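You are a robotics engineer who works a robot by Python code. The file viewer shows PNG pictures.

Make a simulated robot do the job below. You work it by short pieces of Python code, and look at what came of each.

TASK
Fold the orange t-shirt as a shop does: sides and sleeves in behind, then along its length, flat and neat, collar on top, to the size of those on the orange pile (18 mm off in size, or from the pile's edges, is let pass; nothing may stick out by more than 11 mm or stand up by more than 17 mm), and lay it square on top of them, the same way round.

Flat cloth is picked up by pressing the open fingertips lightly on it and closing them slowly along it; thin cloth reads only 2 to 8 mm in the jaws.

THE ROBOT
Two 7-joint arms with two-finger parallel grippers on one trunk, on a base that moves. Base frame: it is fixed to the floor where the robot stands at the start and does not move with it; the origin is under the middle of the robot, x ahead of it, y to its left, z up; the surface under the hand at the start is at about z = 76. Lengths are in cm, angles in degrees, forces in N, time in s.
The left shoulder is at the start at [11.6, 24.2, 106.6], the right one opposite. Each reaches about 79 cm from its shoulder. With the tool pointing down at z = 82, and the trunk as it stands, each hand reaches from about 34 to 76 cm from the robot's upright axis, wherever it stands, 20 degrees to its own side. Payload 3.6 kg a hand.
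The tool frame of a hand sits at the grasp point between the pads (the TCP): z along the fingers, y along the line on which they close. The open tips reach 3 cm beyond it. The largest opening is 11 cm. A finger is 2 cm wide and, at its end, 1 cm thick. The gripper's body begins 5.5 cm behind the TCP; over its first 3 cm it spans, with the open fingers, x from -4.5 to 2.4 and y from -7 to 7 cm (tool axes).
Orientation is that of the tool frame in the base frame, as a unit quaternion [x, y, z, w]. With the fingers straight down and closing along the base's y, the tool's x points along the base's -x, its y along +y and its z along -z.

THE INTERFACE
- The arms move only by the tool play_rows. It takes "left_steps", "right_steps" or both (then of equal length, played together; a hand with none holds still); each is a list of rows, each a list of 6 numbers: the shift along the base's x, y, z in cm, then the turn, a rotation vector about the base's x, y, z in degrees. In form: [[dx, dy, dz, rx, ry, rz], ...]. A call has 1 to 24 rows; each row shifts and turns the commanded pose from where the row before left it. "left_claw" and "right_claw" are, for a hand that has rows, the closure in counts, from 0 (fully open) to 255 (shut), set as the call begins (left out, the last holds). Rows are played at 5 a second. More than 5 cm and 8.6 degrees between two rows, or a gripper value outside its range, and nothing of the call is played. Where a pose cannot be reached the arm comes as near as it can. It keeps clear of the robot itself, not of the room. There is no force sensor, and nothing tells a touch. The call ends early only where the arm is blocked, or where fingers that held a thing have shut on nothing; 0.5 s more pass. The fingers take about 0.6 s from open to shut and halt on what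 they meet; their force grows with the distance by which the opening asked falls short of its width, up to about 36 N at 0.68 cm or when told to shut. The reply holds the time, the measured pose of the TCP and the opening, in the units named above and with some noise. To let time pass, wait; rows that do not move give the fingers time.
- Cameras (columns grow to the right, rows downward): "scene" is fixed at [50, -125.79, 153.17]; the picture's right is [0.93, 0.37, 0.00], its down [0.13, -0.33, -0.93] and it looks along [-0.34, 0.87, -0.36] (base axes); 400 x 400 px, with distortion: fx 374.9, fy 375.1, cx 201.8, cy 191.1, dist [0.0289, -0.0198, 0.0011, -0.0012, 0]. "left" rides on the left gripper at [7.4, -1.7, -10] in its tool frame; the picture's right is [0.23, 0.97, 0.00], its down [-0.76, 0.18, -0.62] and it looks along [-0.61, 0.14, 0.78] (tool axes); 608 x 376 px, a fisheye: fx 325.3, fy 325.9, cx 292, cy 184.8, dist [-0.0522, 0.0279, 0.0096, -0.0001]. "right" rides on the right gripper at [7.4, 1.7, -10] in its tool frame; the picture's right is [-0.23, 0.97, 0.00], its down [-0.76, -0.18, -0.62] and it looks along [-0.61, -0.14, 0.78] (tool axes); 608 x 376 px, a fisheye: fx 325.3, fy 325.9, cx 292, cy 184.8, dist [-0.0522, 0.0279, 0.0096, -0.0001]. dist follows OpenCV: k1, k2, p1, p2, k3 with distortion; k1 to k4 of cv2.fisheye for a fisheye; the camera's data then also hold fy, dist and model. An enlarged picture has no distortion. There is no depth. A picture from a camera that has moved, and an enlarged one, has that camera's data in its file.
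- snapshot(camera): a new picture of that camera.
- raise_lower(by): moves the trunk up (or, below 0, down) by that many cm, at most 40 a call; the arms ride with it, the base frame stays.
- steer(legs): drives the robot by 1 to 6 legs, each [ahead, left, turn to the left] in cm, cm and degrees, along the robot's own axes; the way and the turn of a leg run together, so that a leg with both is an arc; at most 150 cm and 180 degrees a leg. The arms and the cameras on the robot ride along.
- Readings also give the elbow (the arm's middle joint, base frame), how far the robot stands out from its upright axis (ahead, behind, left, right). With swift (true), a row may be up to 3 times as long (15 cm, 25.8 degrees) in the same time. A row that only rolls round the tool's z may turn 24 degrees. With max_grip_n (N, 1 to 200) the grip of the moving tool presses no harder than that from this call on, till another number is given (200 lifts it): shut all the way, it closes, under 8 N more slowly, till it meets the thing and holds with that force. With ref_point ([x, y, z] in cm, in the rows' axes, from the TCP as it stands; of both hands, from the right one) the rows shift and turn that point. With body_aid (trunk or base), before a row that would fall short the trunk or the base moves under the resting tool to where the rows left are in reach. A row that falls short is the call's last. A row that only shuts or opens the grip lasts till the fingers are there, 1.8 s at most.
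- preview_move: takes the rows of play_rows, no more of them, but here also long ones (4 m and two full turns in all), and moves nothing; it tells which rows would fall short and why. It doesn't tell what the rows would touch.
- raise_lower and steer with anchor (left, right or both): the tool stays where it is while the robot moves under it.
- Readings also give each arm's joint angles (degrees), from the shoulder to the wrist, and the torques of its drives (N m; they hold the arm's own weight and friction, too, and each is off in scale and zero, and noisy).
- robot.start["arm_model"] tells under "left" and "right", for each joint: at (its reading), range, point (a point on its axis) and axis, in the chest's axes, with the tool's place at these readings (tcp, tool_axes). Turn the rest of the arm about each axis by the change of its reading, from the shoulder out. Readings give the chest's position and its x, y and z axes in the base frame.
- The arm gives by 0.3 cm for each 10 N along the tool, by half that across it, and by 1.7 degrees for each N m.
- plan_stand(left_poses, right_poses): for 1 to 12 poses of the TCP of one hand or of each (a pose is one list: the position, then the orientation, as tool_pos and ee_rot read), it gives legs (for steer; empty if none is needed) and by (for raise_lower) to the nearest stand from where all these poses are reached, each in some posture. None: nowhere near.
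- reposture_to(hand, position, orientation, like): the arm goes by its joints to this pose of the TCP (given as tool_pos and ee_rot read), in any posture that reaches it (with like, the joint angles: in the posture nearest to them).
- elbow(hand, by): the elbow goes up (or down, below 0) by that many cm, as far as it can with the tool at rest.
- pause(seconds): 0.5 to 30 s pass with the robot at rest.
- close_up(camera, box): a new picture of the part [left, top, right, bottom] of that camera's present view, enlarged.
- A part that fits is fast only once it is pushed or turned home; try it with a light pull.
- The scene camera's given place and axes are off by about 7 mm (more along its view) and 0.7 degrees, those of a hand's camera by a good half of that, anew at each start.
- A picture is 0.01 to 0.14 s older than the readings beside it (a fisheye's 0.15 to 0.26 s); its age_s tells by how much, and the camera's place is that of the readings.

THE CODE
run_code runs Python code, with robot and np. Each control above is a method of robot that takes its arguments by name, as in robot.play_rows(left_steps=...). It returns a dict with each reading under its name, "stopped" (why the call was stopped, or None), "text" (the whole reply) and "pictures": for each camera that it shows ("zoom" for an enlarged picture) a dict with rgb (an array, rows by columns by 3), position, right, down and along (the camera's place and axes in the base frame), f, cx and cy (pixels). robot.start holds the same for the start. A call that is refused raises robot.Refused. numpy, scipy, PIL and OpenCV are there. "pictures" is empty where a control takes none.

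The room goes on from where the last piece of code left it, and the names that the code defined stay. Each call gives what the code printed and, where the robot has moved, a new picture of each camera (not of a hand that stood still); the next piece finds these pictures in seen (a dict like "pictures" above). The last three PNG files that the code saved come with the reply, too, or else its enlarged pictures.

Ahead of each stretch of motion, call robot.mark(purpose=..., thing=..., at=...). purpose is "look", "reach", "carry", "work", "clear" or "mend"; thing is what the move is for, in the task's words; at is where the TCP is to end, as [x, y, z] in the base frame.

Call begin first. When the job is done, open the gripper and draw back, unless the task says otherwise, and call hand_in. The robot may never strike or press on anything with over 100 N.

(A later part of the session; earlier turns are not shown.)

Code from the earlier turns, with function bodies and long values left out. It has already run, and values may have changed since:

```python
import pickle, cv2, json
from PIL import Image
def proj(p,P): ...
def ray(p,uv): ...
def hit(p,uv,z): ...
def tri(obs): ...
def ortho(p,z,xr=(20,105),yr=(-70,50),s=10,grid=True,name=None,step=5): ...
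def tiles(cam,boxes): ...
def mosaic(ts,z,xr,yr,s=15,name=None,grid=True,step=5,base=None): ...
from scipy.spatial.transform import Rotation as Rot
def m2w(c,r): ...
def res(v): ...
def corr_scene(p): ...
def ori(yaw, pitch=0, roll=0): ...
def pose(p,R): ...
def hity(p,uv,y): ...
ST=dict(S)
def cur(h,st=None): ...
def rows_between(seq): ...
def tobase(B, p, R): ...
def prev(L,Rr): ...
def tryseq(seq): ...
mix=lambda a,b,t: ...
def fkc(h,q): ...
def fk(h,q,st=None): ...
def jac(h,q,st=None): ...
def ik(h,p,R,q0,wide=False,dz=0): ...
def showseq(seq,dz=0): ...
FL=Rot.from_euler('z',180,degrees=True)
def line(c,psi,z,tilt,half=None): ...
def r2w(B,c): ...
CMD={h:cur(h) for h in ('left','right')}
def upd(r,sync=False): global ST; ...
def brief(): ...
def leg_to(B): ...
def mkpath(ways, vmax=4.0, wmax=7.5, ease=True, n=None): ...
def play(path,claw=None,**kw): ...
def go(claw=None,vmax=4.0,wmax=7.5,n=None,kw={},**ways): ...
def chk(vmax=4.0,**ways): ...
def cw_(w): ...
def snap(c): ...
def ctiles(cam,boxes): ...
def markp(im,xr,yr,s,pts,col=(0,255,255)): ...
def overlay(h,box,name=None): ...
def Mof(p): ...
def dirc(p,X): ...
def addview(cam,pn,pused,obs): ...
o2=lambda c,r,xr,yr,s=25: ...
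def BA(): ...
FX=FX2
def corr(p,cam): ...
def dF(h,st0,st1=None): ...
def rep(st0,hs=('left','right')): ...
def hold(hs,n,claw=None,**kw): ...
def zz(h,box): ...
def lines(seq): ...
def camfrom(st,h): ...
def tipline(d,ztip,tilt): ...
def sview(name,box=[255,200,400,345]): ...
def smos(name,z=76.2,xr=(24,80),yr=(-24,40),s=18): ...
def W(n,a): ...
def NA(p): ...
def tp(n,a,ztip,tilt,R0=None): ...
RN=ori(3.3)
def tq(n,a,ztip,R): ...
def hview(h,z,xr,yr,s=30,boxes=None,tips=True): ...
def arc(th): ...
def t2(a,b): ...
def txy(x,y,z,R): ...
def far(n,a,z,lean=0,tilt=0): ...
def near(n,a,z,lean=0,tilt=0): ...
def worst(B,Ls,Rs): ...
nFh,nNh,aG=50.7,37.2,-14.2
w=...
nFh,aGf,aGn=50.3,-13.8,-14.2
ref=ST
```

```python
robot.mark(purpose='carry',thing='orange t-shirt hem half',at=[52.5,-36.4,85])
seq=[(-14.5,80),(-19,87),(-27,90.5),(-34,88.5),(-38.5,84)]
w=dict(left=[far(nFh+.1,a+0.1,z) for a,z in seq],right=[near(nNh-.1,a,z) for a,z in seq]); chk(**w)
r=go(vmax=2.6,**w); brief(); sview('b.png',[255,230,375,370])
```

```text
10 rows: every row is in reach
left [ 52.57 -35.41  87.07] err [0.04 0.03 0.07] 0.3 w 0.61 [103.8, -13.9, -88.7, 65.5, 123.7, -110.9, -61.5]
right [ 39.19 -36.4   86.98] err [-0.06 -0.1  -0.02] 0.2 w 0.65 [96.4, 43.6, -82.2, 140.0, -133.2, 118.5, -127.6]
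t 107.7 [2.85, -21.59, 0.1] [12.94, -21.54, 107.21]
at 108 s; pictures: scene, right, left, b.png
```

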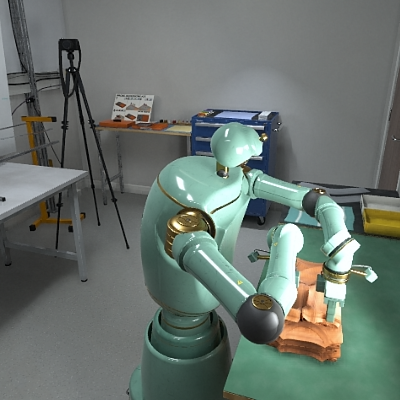

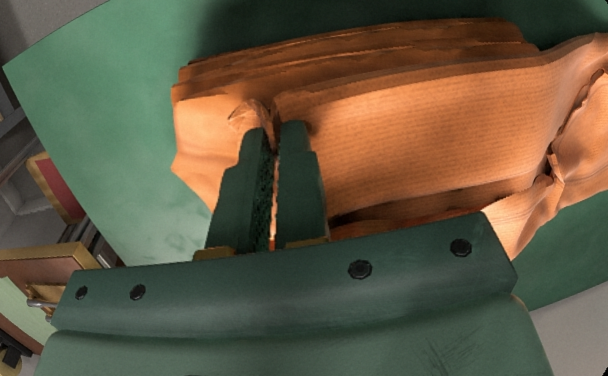

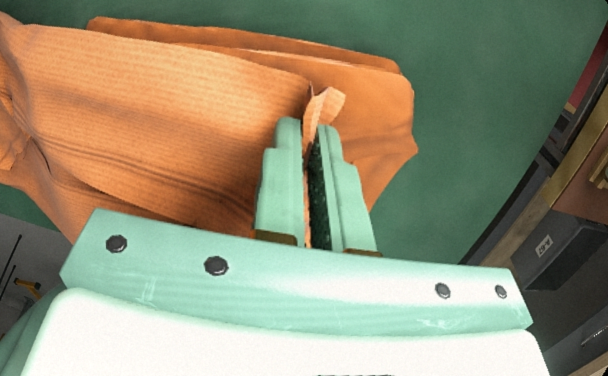

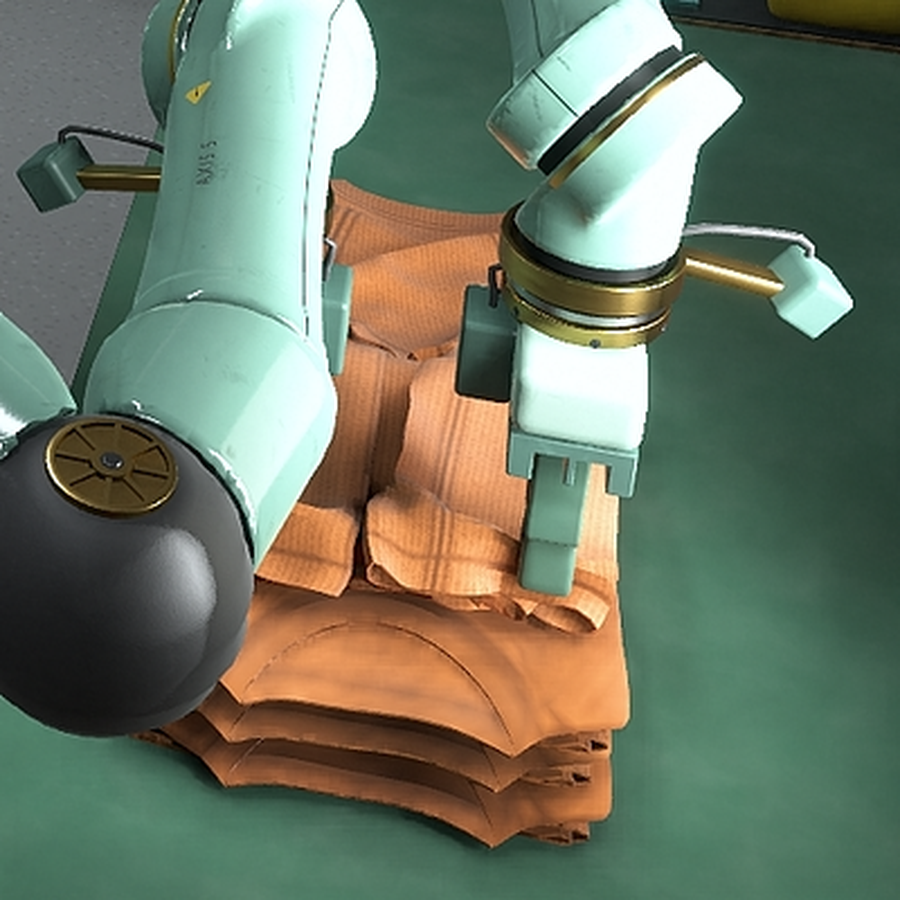

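```python
WB=[[0,0,220,200],[170,0,400,220],[350,0,580,220]]
PO=np.array([(35.55,-21),(36.8,-42.2),FX['pcn'][:2],FX['pcf'][:2],(56.45,-40.7),(54.8,-20.2),(53.5,-19.2),(37,-20)])
def pview(h,z,xr=(30,62),yr=(-50,-10),s=22,tips=False):
    if h=='scene': im=mosaic(ctiles('scene',[[255,280,335,360],[290,290,360,370],[255,250,335,330],[300,250,370,320]]),z,xr,yr,s,step=2)
    else: im=hview(h,z,xr,yr,s=s,tips=tips,boxes=WB+[[100,100,330,300],[300,100,530,300]])
    cv2.polylines(im,[np.stack([(yr[1]-PO[:,1])*s,(xr[1]-PO[:,0])*s],1).round().astype(np.int32)],True,(0,0,255),1)
    return im
Image.fromarray(np.hstack([pview('left',81.8),pview('right',81.8)])).save('a.png')
```

```text
at 108 s; pictures: a.png
```

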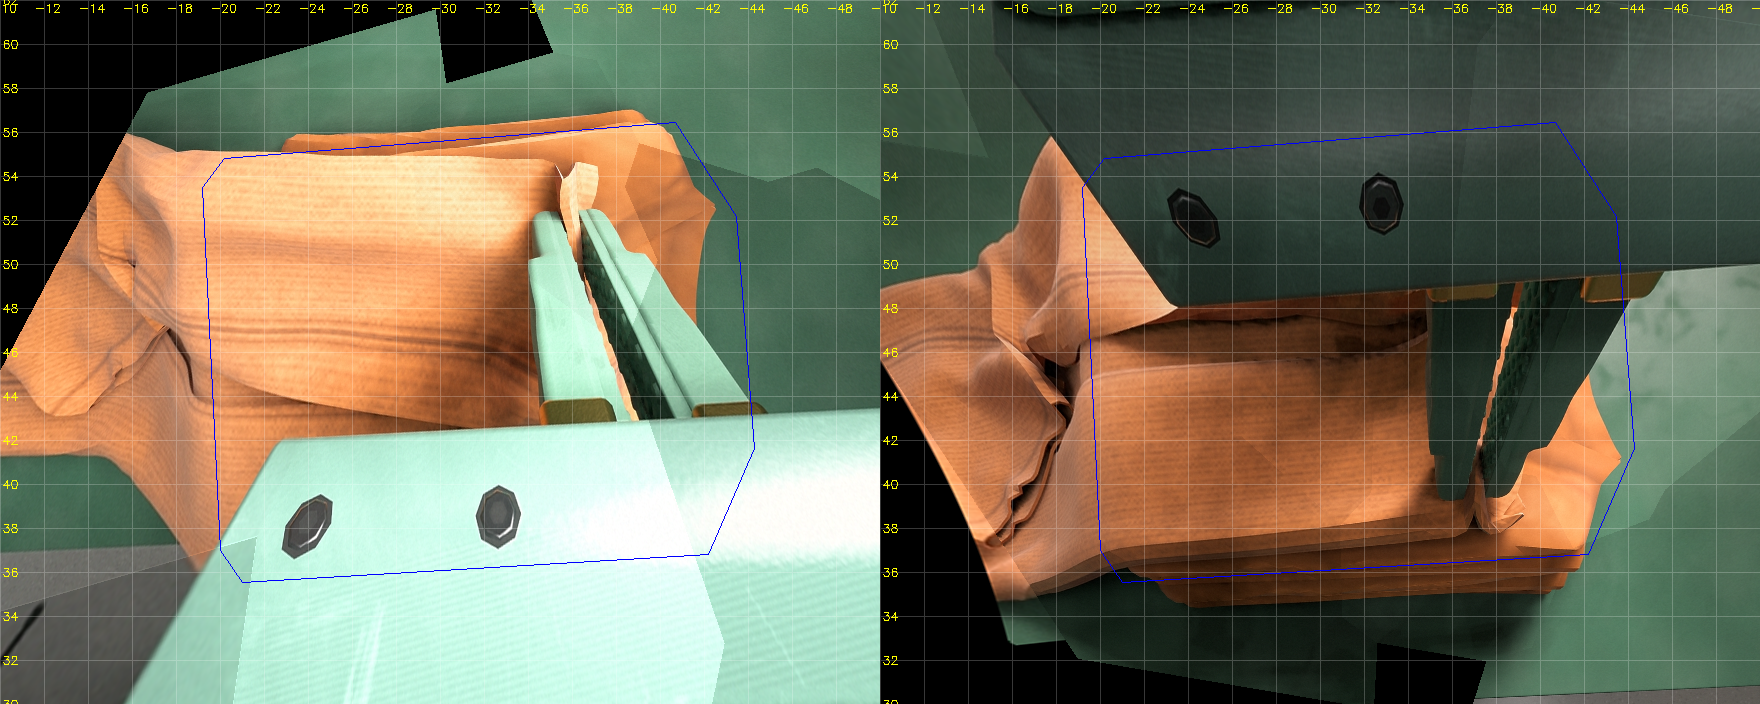

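```python
nFh,nNh=50.55,37.2
r=go(vmax=1.5,left=[far(nFh,-39.3,82.2)],right=[near(nNh,-39.5,82.2)]); ref=ST; rep(ref)
r=go(n=1,left=[far(nFh,-39.3,81.7)],right=[near(nNh,-39.5,81.7)]); rep(ref)
Image.fromarray(zz('scene',[275,305,350,370])).resize((900,900),Image.LANCZOS).save('b.png')
```

```text
left cmd z 85.2 err [0.   0.2  0.52] rot [ 0.2  0.  -0.2] dF [-0. -0. -0.] w 0.61 [9.83, -1.96, 3.41, 0.04, 0.08, 0.77, 0.17]
right cmd z 85.2 err [-0.13  0.21  0.51] rot [ 0.1 -0.3  0.1] dF [-0. -0. -0.] w 0.65 [7.63, 3.17, 2.21, -0.47, 0.08, 1.06, -0.08]
left cmd z 84.7 err [-0.01  0.2   0.96] rot [ 0.4 -0.2 -0.2] dF [-0.5  1.4 10.7] w 0.61 [5.85, -2.03, 0.78, -0.23, 0.22, 1.08, 0.13]
right cmd z 84.7 err [-0.14  0.19  0.95] rot [ 0.2 -0.6  0.1] dF [-1.6 -0.2 12.5] w 0.65 [4.5, 3.64, -0.08, -1.29, -0.19, 0.82, -0.11]
at 110 s; pictures: scene, right, left, b.png
```

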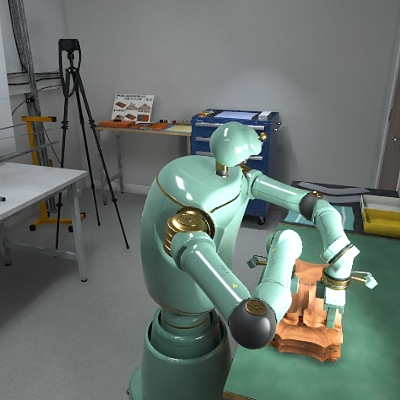

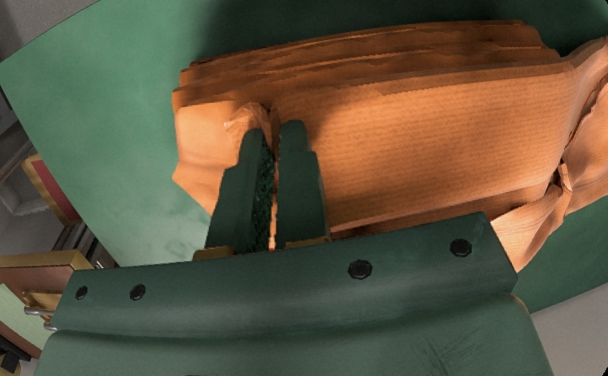

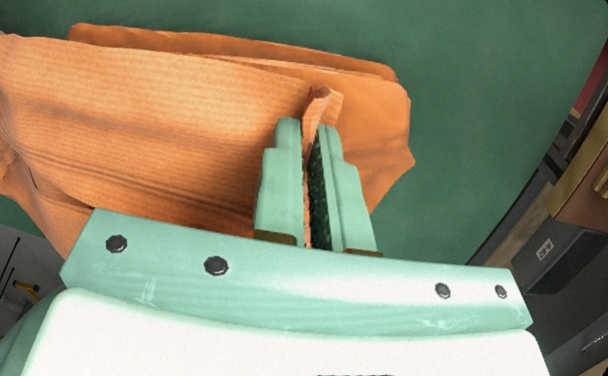

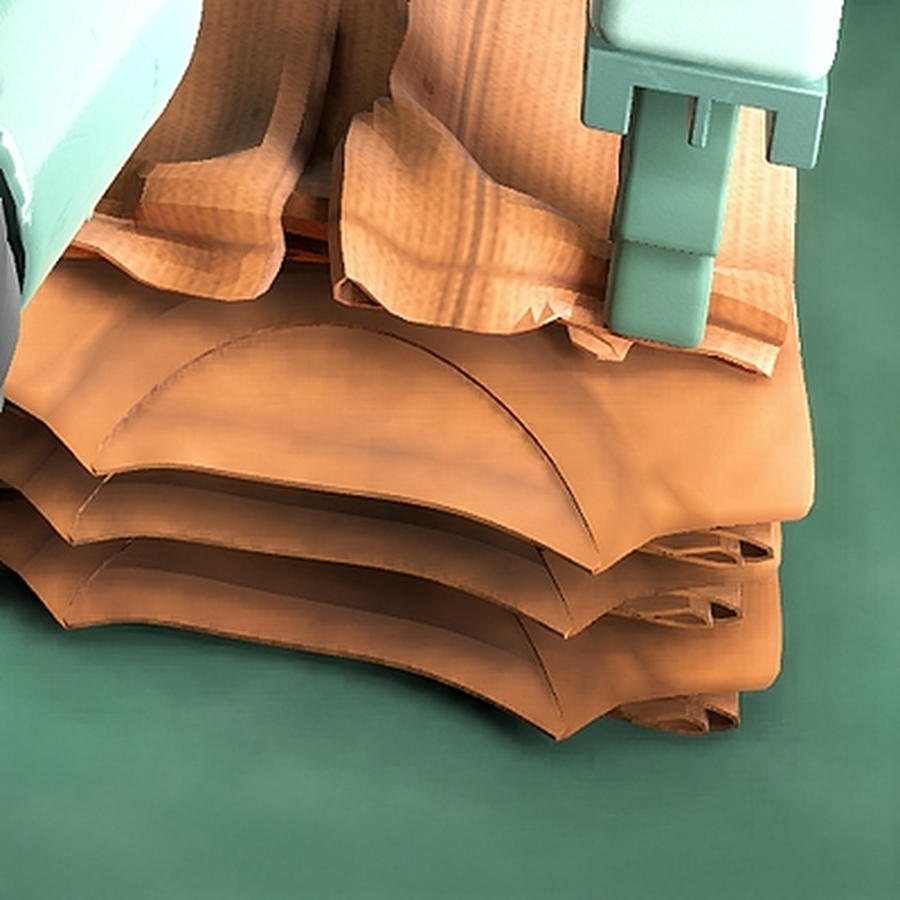

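```python
robot.mark(purpose='work',thing='orange t-shirt hem',at=[52.9,-38.3,85.6])
zt=82.62
r=go(n=1,left=[far(nFh,-39.2,zt)],right=[near(nNh,-39.4,zt)]); rep(ref)
for wd,da in ((2.7,-1.05),(4.7,-2.05)):
    pth={'left':[CMD['left'],CMD['left'],far(nFh,-39.2+da,zt)],'right':[CMD['right'],CMD['right'],near(nNh,-39.4+da,zt)]}
    r=play(pth,dict(left=cw_(wd),right=cw_(wd)),max_grip_n=200); rep(ref)
Image.fromarray(zz('scene',[275,305,350,370])).resize((900,900),Image.LANCZOS).save('b.png')
Image.fromarray(np.hstack([pview('left',82.6),pview('right',82.6)])).save('a.png')
```

```text
left cmd z 85.62 err [0.03 0.06 0.18] rot [ 0.3  0.1 -0.3] dF [-0.4 -2.8 -6.3] w 0.61 [11.78, -0.41, 5.4, -0.21, -0.06, 0.44, 0.07]
right cmd z 85.62 err [-0.1   0.    0.18] rot [ 0.1 -0.1  0. ] dF [-1.1 -3.3 -6.5] w 0.65 [9.2, 2.33, 4.54, -0.47, -0.12, 0.48, -0.09]
left cmd z 85.62 err [-0.03  0.02  0.12] rot [-0.1 -0.  -0.2] dF [ 0.5 -5.6 -6.4] w 2.63 [11.7, 0.17, 4.85, -0.41, 0.07, -0.08, 0.04]
right cmd z 85.62 err [-0.13 -0.04  0.11] rot [ 0.2 -0.3  0.1] dF [-0.7 -3.1 -7.7] w 2.63 [9.39, 2.38, 4.74, -0.26, -0.11, 0.53, -0.05]
left cmd z 85.62 err [0.01 0.02 0.08] rot [ 0.1  0.1 -0.2] dF [ 1.1 -4.5 -8. ] w 4.75 [12.42, -0.68, 5.04, -0.02, 0.11, 0.16, 0.09]
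right cmd z 85.62 err [-0.11 -0.03  0.08] rot [0.3 0.2 0.1] dF [-1.9 -4.8 -7.9] w 4.75 [9.69, 1.94, 5.17, -0.59, -0.18, 0.25, -0.09]
at 118 s; pictures: scene, right, left, b.png, a.png
```

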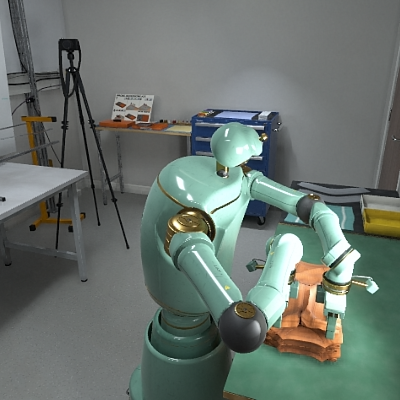

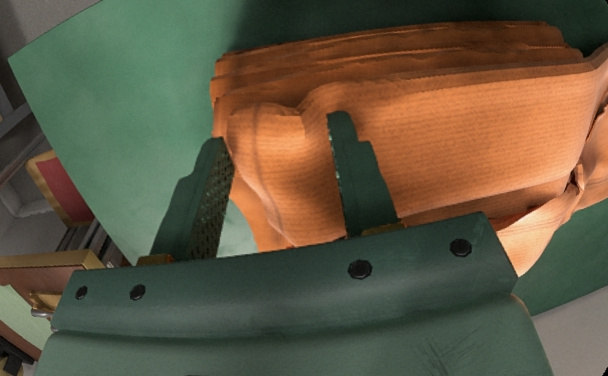

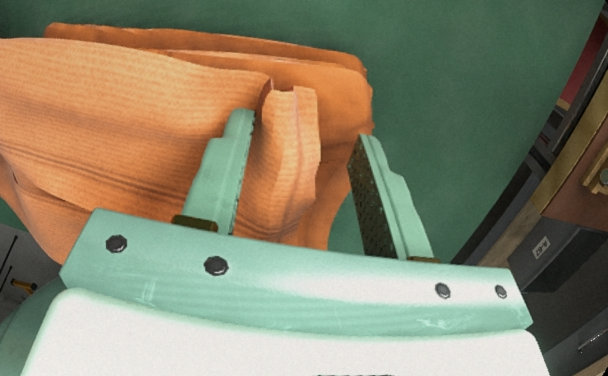

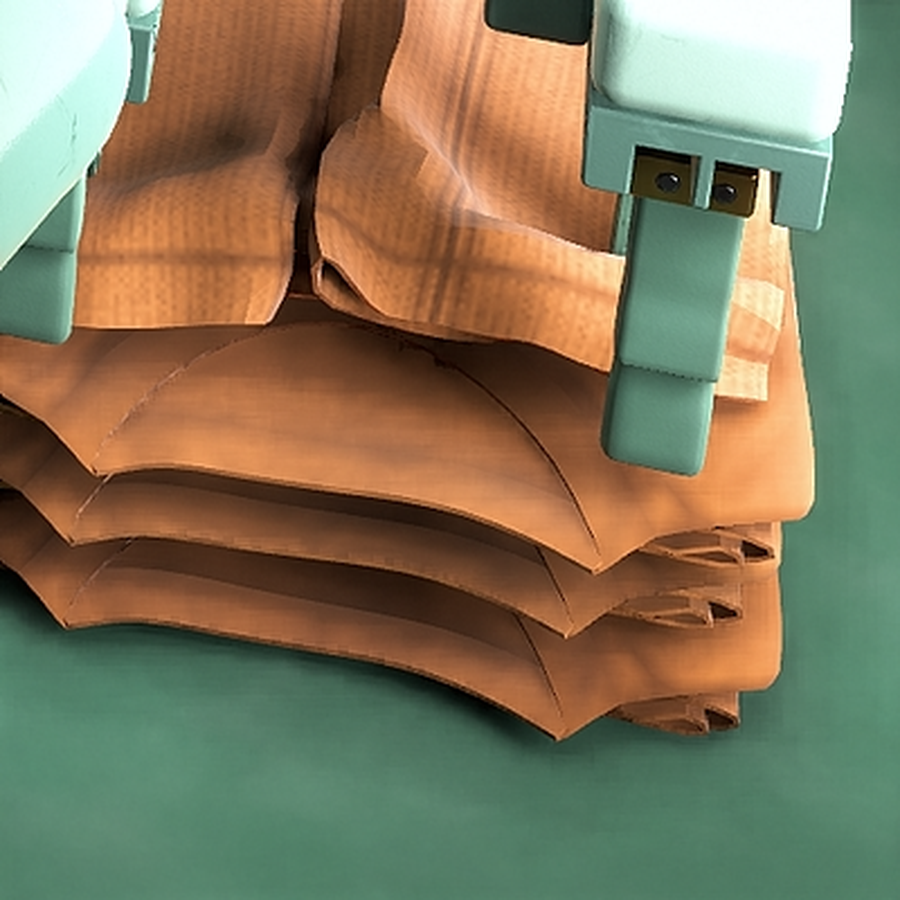

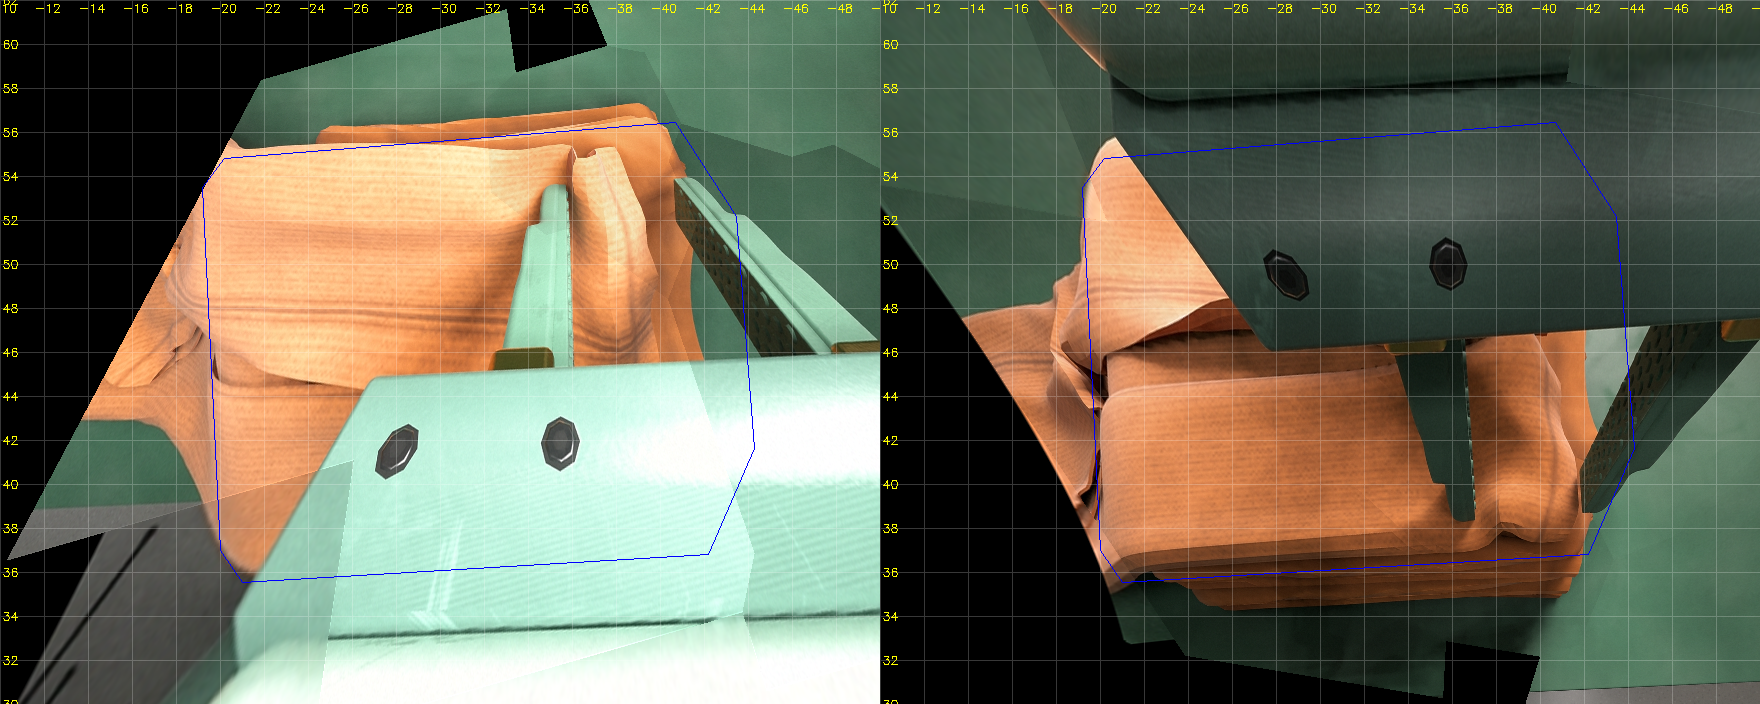

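```python
def edgep(h,x,y,z,tilt,wd=1.3,side=1,yaw=3.3):
    # lowest edge of the finger on the given side (+1: the +y one) at x,y,z; tilt<0: fingers point toward -y
    R=ori(yaw,0,tilt)*(FL if h=='left' else Rot.identity()); ax=R.apply([0,1,0]); ax=ax*np.sign(ax[1])
    return (np.array([x,y,z])-R.apply([0,0,3])-ax*side*(wd/2+0.8),R)
robot.mark(purpose='mend',thing='orange t-shirt hem',at=[51.8,-42,85.6])
up=dict(left=[far(nFh,-41.0,85.3,0,-4),edgep('left',51.6,-37.9,85.3,-16)],right=[near(nNh,-41.4,85.3,0,-4),edgep('right',39.4,-40.2,85.3,-16)])
dn=dict(left=[edgep('left',51.6,-38.3,82.5,-16)],right=[edgep('right',39.4,-40.5,82.55,-16)])
dr=dict(left=[edgep('left',51.8,-41.2,82.5,-18)],right=[edgep('right',39.5,-41.7,82.55,-18)])
print(prev(up['left']+dn['left']+dr['left'],up['right']+dn['right']+dr['right'])['text'][:500])
```

```text
every row is in reach
at 118 s; pictures: scene
```

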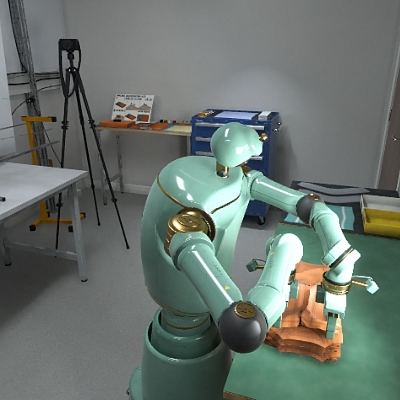

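```python
r=go(n=2,left=up['left'][:1],right=up['right'][:1])
r=go(claw=dict(left=cw_(1.3),right=cw_(1.3)),n=3,left=up['left'][1:],right=up['right'][1:]); ref=ST; rep(ref)
r=go(n=3,**dn); rep(ref)
r=go(n=4,**dr); rep(ref)
r=go(vmax=3,left=[edgep('left',51.8,-41.2,85,-18),edgep('left',51,-36,89,-8)],right=[edgep('right',39.5,-41.7,85,-18),edgep('right',38.5,-37,89,-8)])
Image.fromarray(zz('scene',[275,300,350,370])).resize((900,900),Image.LANCZOS).save('b.png')
Image.fromarray(np.hstack([pview('left',82.6),pview('right',82.6)])).save('a.png')
```

```text
left cmd z 88.58 err [0.12 0.02 0.02] rot [ 0.1  0.1 -0.2] dF [-0. -0. -0.] w 1.33 [12.51, -0.79, 6.51, -0.15, 0.04, 0.25, 0.02]
right cmd z 88.58 err [-0.03 -0.05  0.05] rot [-0.1  0.2  0.1] dF [-0. -0. -0.] w 1.33 [11.03, -0.15, 5.74, -1.16, -0.13, 0.39, -0.09]
left cmd z 85.78 err [0.02 0.07 0.25] rot [ 0.1  0.1 -0.2] dF [1.1 0.7 3.1] w 1.33 [11.22, -1.38, 5.44, 0.08, 0.12, 0.16, 0.03]
right cmd z 85.83 err [-0.09 -0.    0.16] rot [0.  0.1 0.2] dF [0.5 4.  3.8] w 1.33 [9.53, 1.51, 4.91, -0.56, -0.29, 0.25, -0.07]
left cmd z 85.8 err [0.08 0.06 0.1 ] rot [ 0.   0.1 -0.3] dF [ 2.  -1.4 -0.2] w 1.33 [12.67, -1.2, 5.65, 0.68, -0.05, 0.35, 0.16]
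right cmd z 85.85 err [-0.13  0.06  0.08] rot [ 0.2 -0.   0.1] dF [1.6 4.7 3.3] w 1.33 [9.53, 1.57, 4.64, -0.32, -0.11, 0.48, -0.11]
at 123 s; pictures: scene, right, left, b.png, a.png
```

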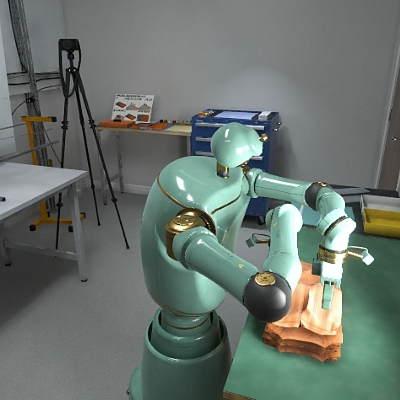

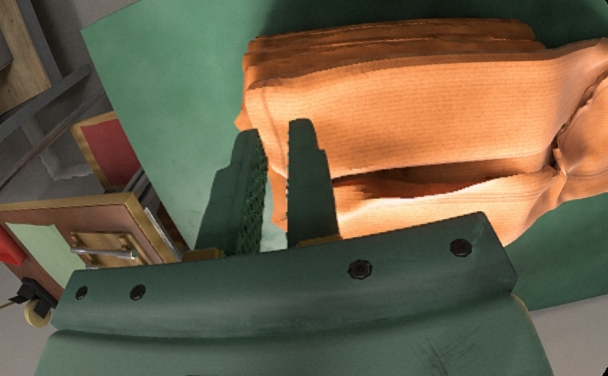

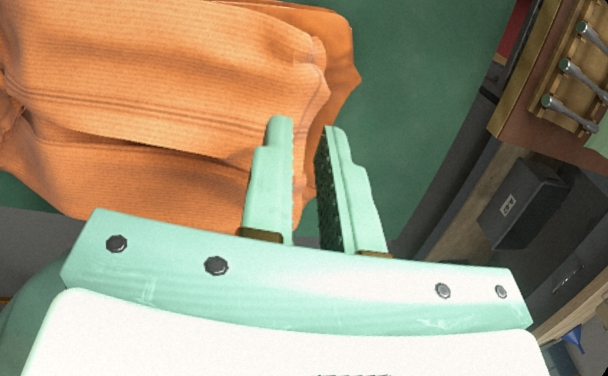

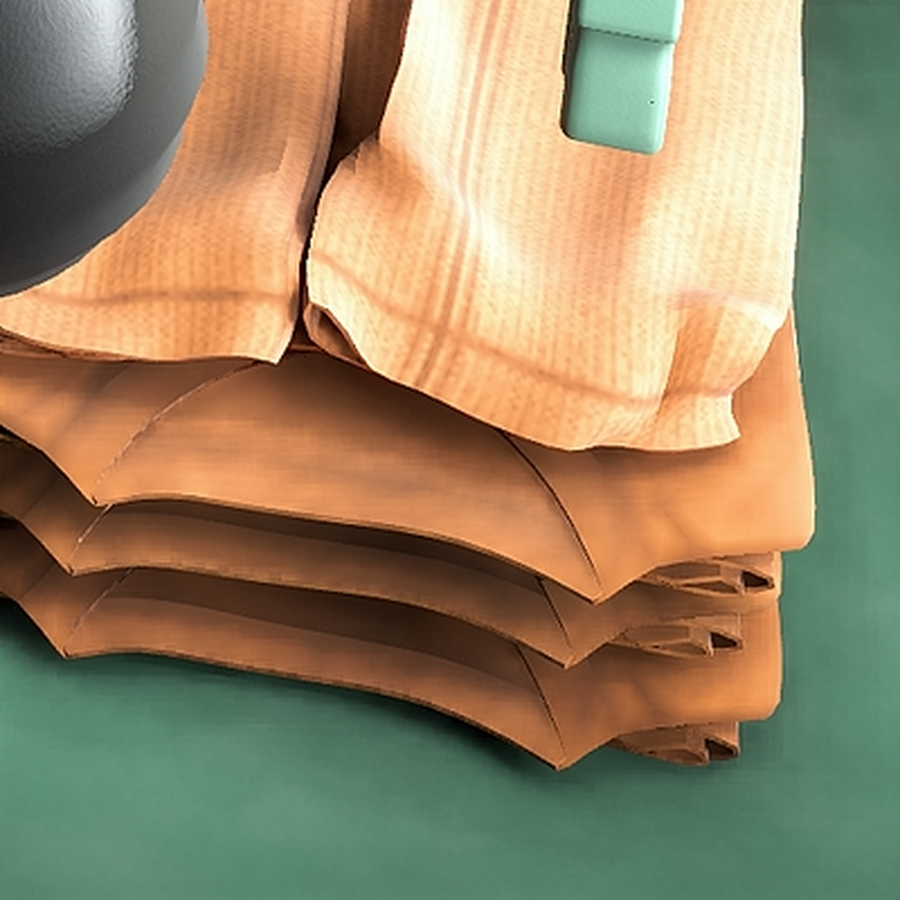

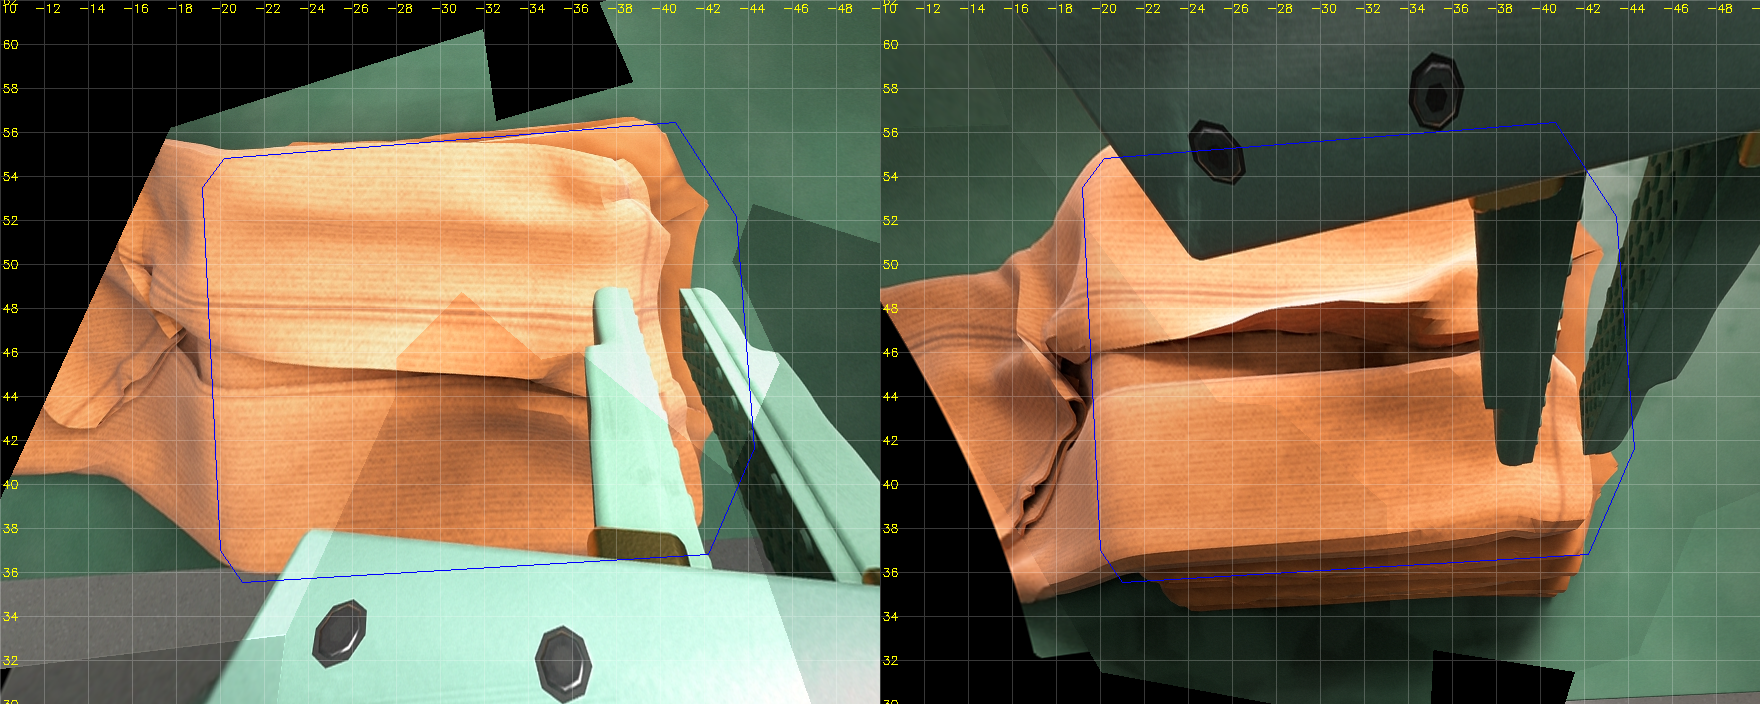

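```python
def short(t): return ' | '.join(s.split('; the last')[0].split('; no clear')[0].split('; another')[0] for s in t.split('\n'))
for B in [(3,-14,0),(2,-12,0),(3,-15,-3),(1,-12,0)]:
    L=[far(51.8,-20,88),far(51.8,-1,80,0,-5),far(51.8,-1,76.4,0,-5),far(51.8,-7,92),far(51.8,-20,102)]
    Rr=[near(36.5,-20,88),near(36.5,-1,80,0,-5),near(36.5,-1,76.4,0,-5),near(36.5,-7,92),near(36.5,-20,102)]
    print('start',B,short(prev([tobase(B,*x) for x in L],[tobase(B,*x) for x in Rr])['text']))
for B in [(-1,-30,0),(-1,-33,0),(0,-32,-5),(-2,-35,0),(0,-38,0),(0,-28,-12)]:
    L=[far(51.8,-20,102),far(51.8,-32,94,0,8),far(51.8,-41,84.5,0,15),far(51.8,-47,84,0,0),far(51.8,-50,84,0,-10)]
    Rr=[near(36.5,-20,102),near(36.5,-32,94,0,8),near(36.5,-41,84.5,0,15),near(36.5,-47,84,0,0),near(36.5,-50,84,0,-10)]
    print('end',B,short(prev([tobase(B,*x) for x in L],[tobase(B,*x) for x in Rr])['text']))
```

```text
start (3, -14, 0) every row is in reach
start (2, -12, 0) every row is in reach
start (3, -15, -3) right hand would fall short: row 2, 3 (row 2: joint 2 at its end (1 is at the shoulder); short by 0.6 cm and 0.0 degrees
start (1, -12, 0) every row is in reach
end (-1, -30, 0) every row is in reach
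end (-1, -33, 0) every row is in reach
end (0, -32, -5) every row is in reach
end (-2, -35, 0) every row is in reach
end (0, -38, 0) right hand would fall short: row 1 (row 1: joint 2 at its end (1 is at the shoulder); short by 0.8 cm and 0.0 degrees
end (0, -28, -12) every row is in reach
at 123 s; pictures: scene
```

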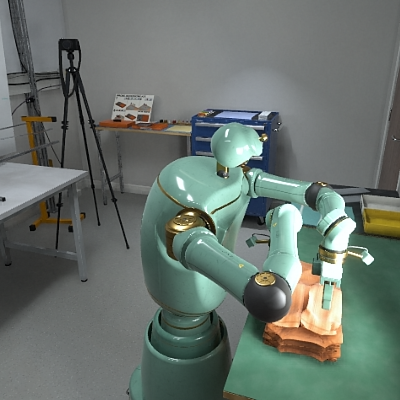

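```python
robot.mark(purpose='work',thing='orange t-shirt far flap',at=[46.8,-33,86.1])
w=dict(left=[far(51.5,-22,89),far(51.8,-12,88),far(51.8,-9,87)],right=[txy(39,-35,88.5,RN),txy(47.2,-33,86,RN),txy(46.6,-33,83.1,RN)]); chk(**w)
r=go(claw=dict(right=cw_(9.5),left=cw_(3.6)),vmax=3.2,**w); brief()
robot.mark(purpose='reach',thing='orange t-shirt shoulders',at=[51.8,2,79.4])
r=go(vmax=3.2,right=[txy(46.6,-33,85.8,RN),txy(40,-24,89,RN)]); 
Image.fromarray(zz('scene',[265,240,365,370])).resize((900,900),Image.LANCZOS).save('b.png')
Image.fromarray(hview('left',76.6,(30,60),(-22,10),boxes=WB+[[100,100,330,300],[300,100,530,300]],tips=False)).save('a.png')
```

```text
9 rows: every row is in reach
left [52.27 -5.97 90.13] err [0.04 0.03 0.13] 0.3 w 3.53 [105.3, 40.1, -84.7, 112.0, 130.5, -116.1, -65.9]
right [ 46.54 -33.04  86.1 ] err [-0.06 -0.04  0.  ] 0.3 w 9.47 [96.9, 35.5, -83.2, 122.2, -134.5, 117.1, -136.8]
t 125.8 [2.85, -21.59, 0.1] [12.98, -21.54, 107.1]
at 128 s; pictures: scene, right, left, b.png, a.png
```

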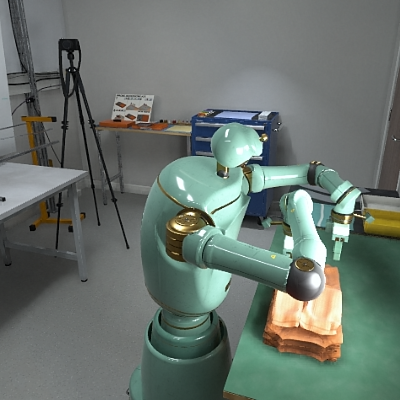

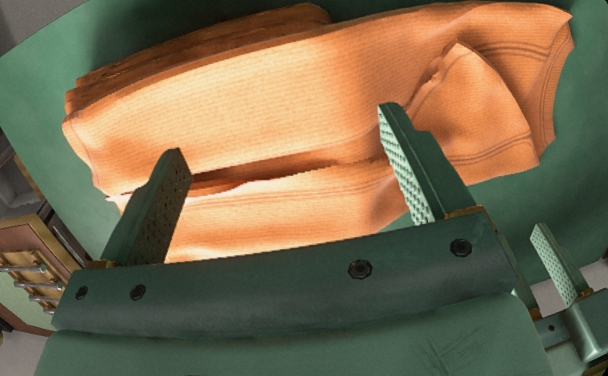

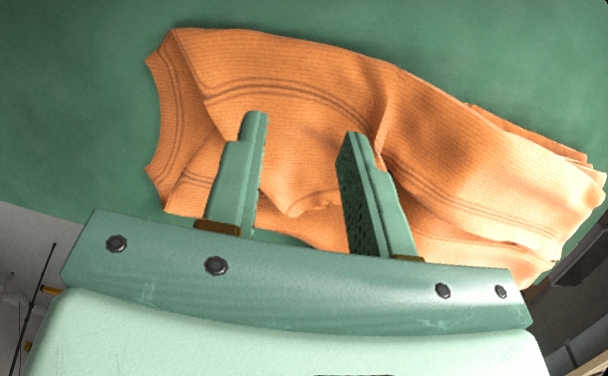

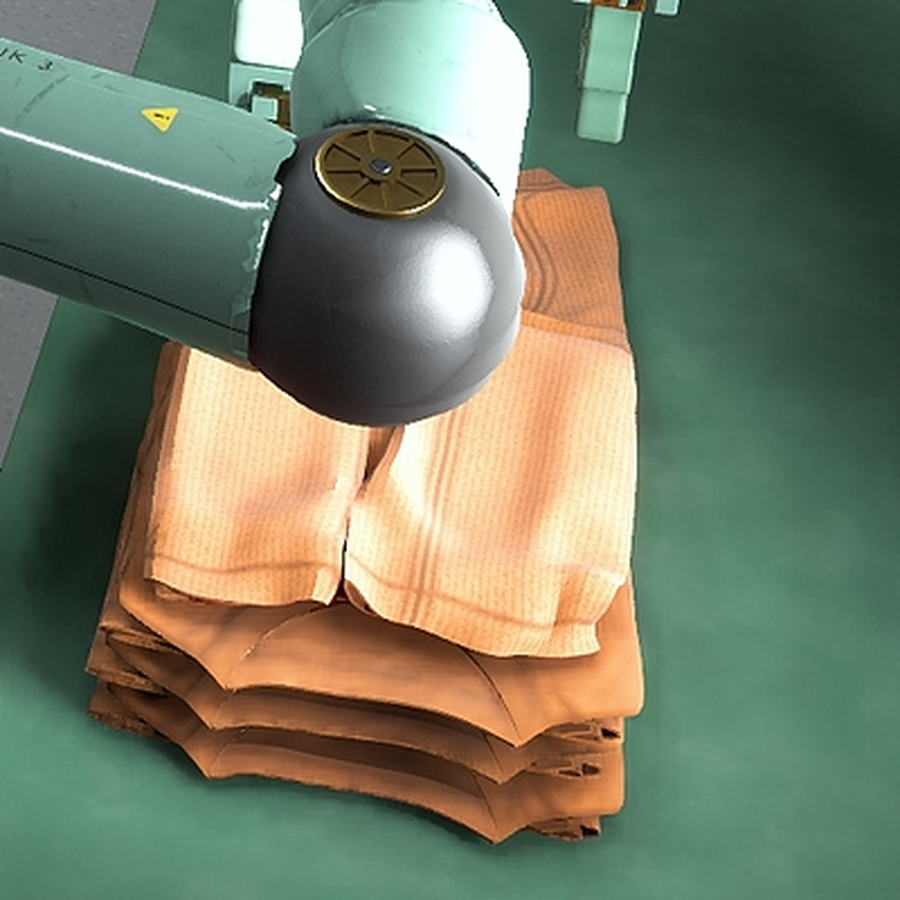

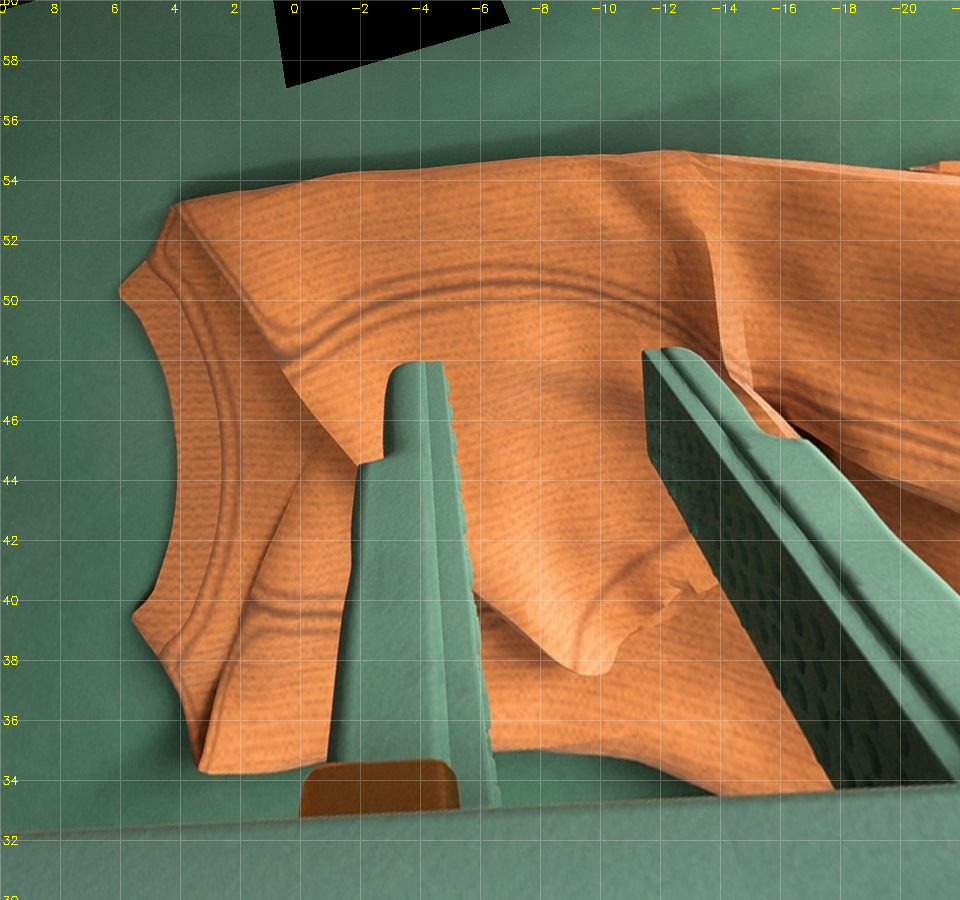

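```python
r=upd(robot.steer(legs=[leg_to((2.3,-13,0))]),True)
nF4,nN4=51.7,36.7
w=dict(left=[far(nF4,-0.3,84,0,-2),far(nF4,-0.2,79.2,0,-4)],right=[near(37.3,-4,84,0,-2),near(nN4,-0.1,79.2,0,-4)]); chk(**w)
r=go(claw=dict(right=cw_(3.6),left=cw_(3.6)),vmax=3.5,**w); brief()
Image.fromarray(np.hstack([hview('left',76.5,(32,58),(-8,10),s=36),hview('right',76.5,(32,58),(-8,10),s=36)])).save('a.png')
```

```text
7 rows: every row is in reach
left [51.57  2.94 82.2 ] err [-0.04 -0.05  0.01] 0.3 w 3.53 [91.3, 42.8, -82.4, 112.7, 114.7, -107.0, -73.7]
right [36.7   2.19 82.16] err [ 0.07 -0.03 -0.03] 0.0 w 3.56 [93.9, -18.0, -91.3, 89.6, -140.3, 118.4, -115.9]
t 131.2 [2.8, -12.84, -0.2] [12.42, -12.98, 107.09]
at 131 s; pictures: scene, right, left, a.png
```

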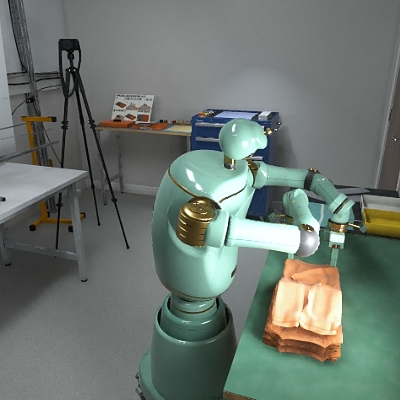

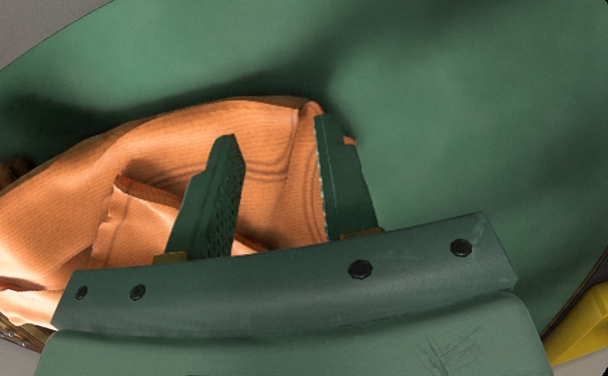

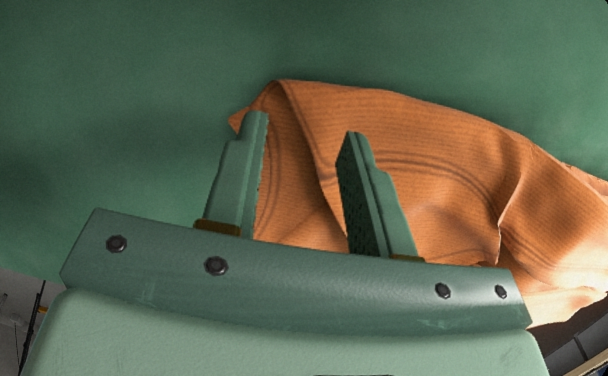

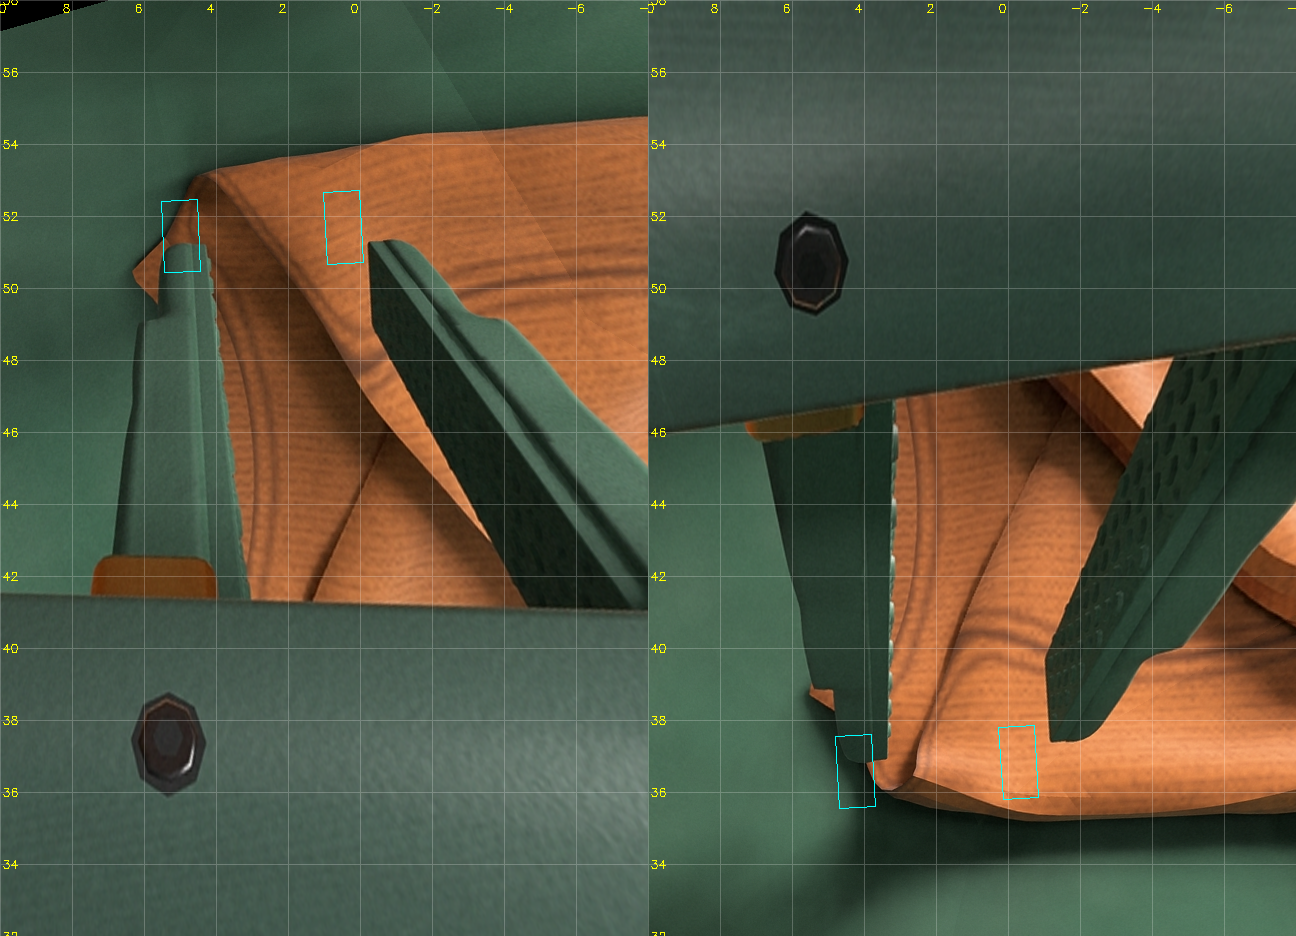

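```python
nF4,nN4=51.7,37.3; aF4,aN4=-0.25,-0.45
ref=ST
r=go(left=[far(nF4,aF4,76.22,0,-3)],right=[near(nN4,aN4,76.22,0,-3)],n=3); rep(ref)
robot.mark(purpose='work',thing='orange t-shirt shoulders',at=[51.7,1.3,79.3])
tt=np.r_[np.linspace(0,1,9),1,1]
pth={'left':[far(nF4,aF4-1.45*t,76.22,0,-3) for t in tt],'right':[near(nN4,aN4-1.45*t,76.22,0,-3) for t in tt]}
r=play(pth,dict(left=255,right=255),max_grip_n=7); rep(ref)
r=hold(['left','right'],1,dict(left=255,right=255),max_grip_n=15); rep(ref)
Image.fromarray(np.hstack([zz('left',[190,20,430,230]),zz('right',[160,20,400,230])])).save('a.png')
Image.fromarray(zz('scene',[275,235,350,300])).resize((900,900),Image.LANCZOS).save('b.png')
```

```text
left cmd z 79.22 err [ 0.01 -0.01  0.14] rot [-0.3 -0.3  0.1] dF [ 1.5 -1.1  2.5] w 3.53 [10.53, 0.59, 4.73, 0.43, -0.02, -0.11, 0.13]
right cmd z 79.22 err [-0.05 -0.    0.11] rot [ 0. -0.  0.] dF [-0.2 -0.2  3.8] w 3.56 [10.56, -1.59, 6.09, 0.17, -0.35, 0.2, -0.06]
left cmd z 79.22 err [-0.01 -0.08  0.19] rot [ 0.  -0.3  0. ] dF [ 0.7 -1.2  4.1] w 0.22 [9.93, 0.87, 4.62, 0.05, -0.08, 0.01, 0.06]
right cmd z 79.22 err [-0.02  0.03  0.2 ] rot [ 0.  -0.1  0.1] dF [ 0.8 -0.2  3.2] w 0.76 [10.24, -1.8, 6.4, 0.71, -0.2, 0.05, -0.04]
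left cmd z 79.22 err [-0.   -0.08  0.18] rot [-0.1 -0.3  0. ] dF [0.1 0.1 2.5] w 0.25 [11.02, 0.16, 4.97, 0.19, -0.06, 0.08, 0.06]
right cmd z 79.22 err [-0.03 -0.01  0.2 ] rot [ 0.1 -0.   0.1] dF [ 0.3 -1.9  3.2] w 0.47 [10.88, -2.59, 6.3, 0.12, -0.16, 0.03, -0.11]
at 136 s; pictures: scene, right, left, a.png, b.png
```

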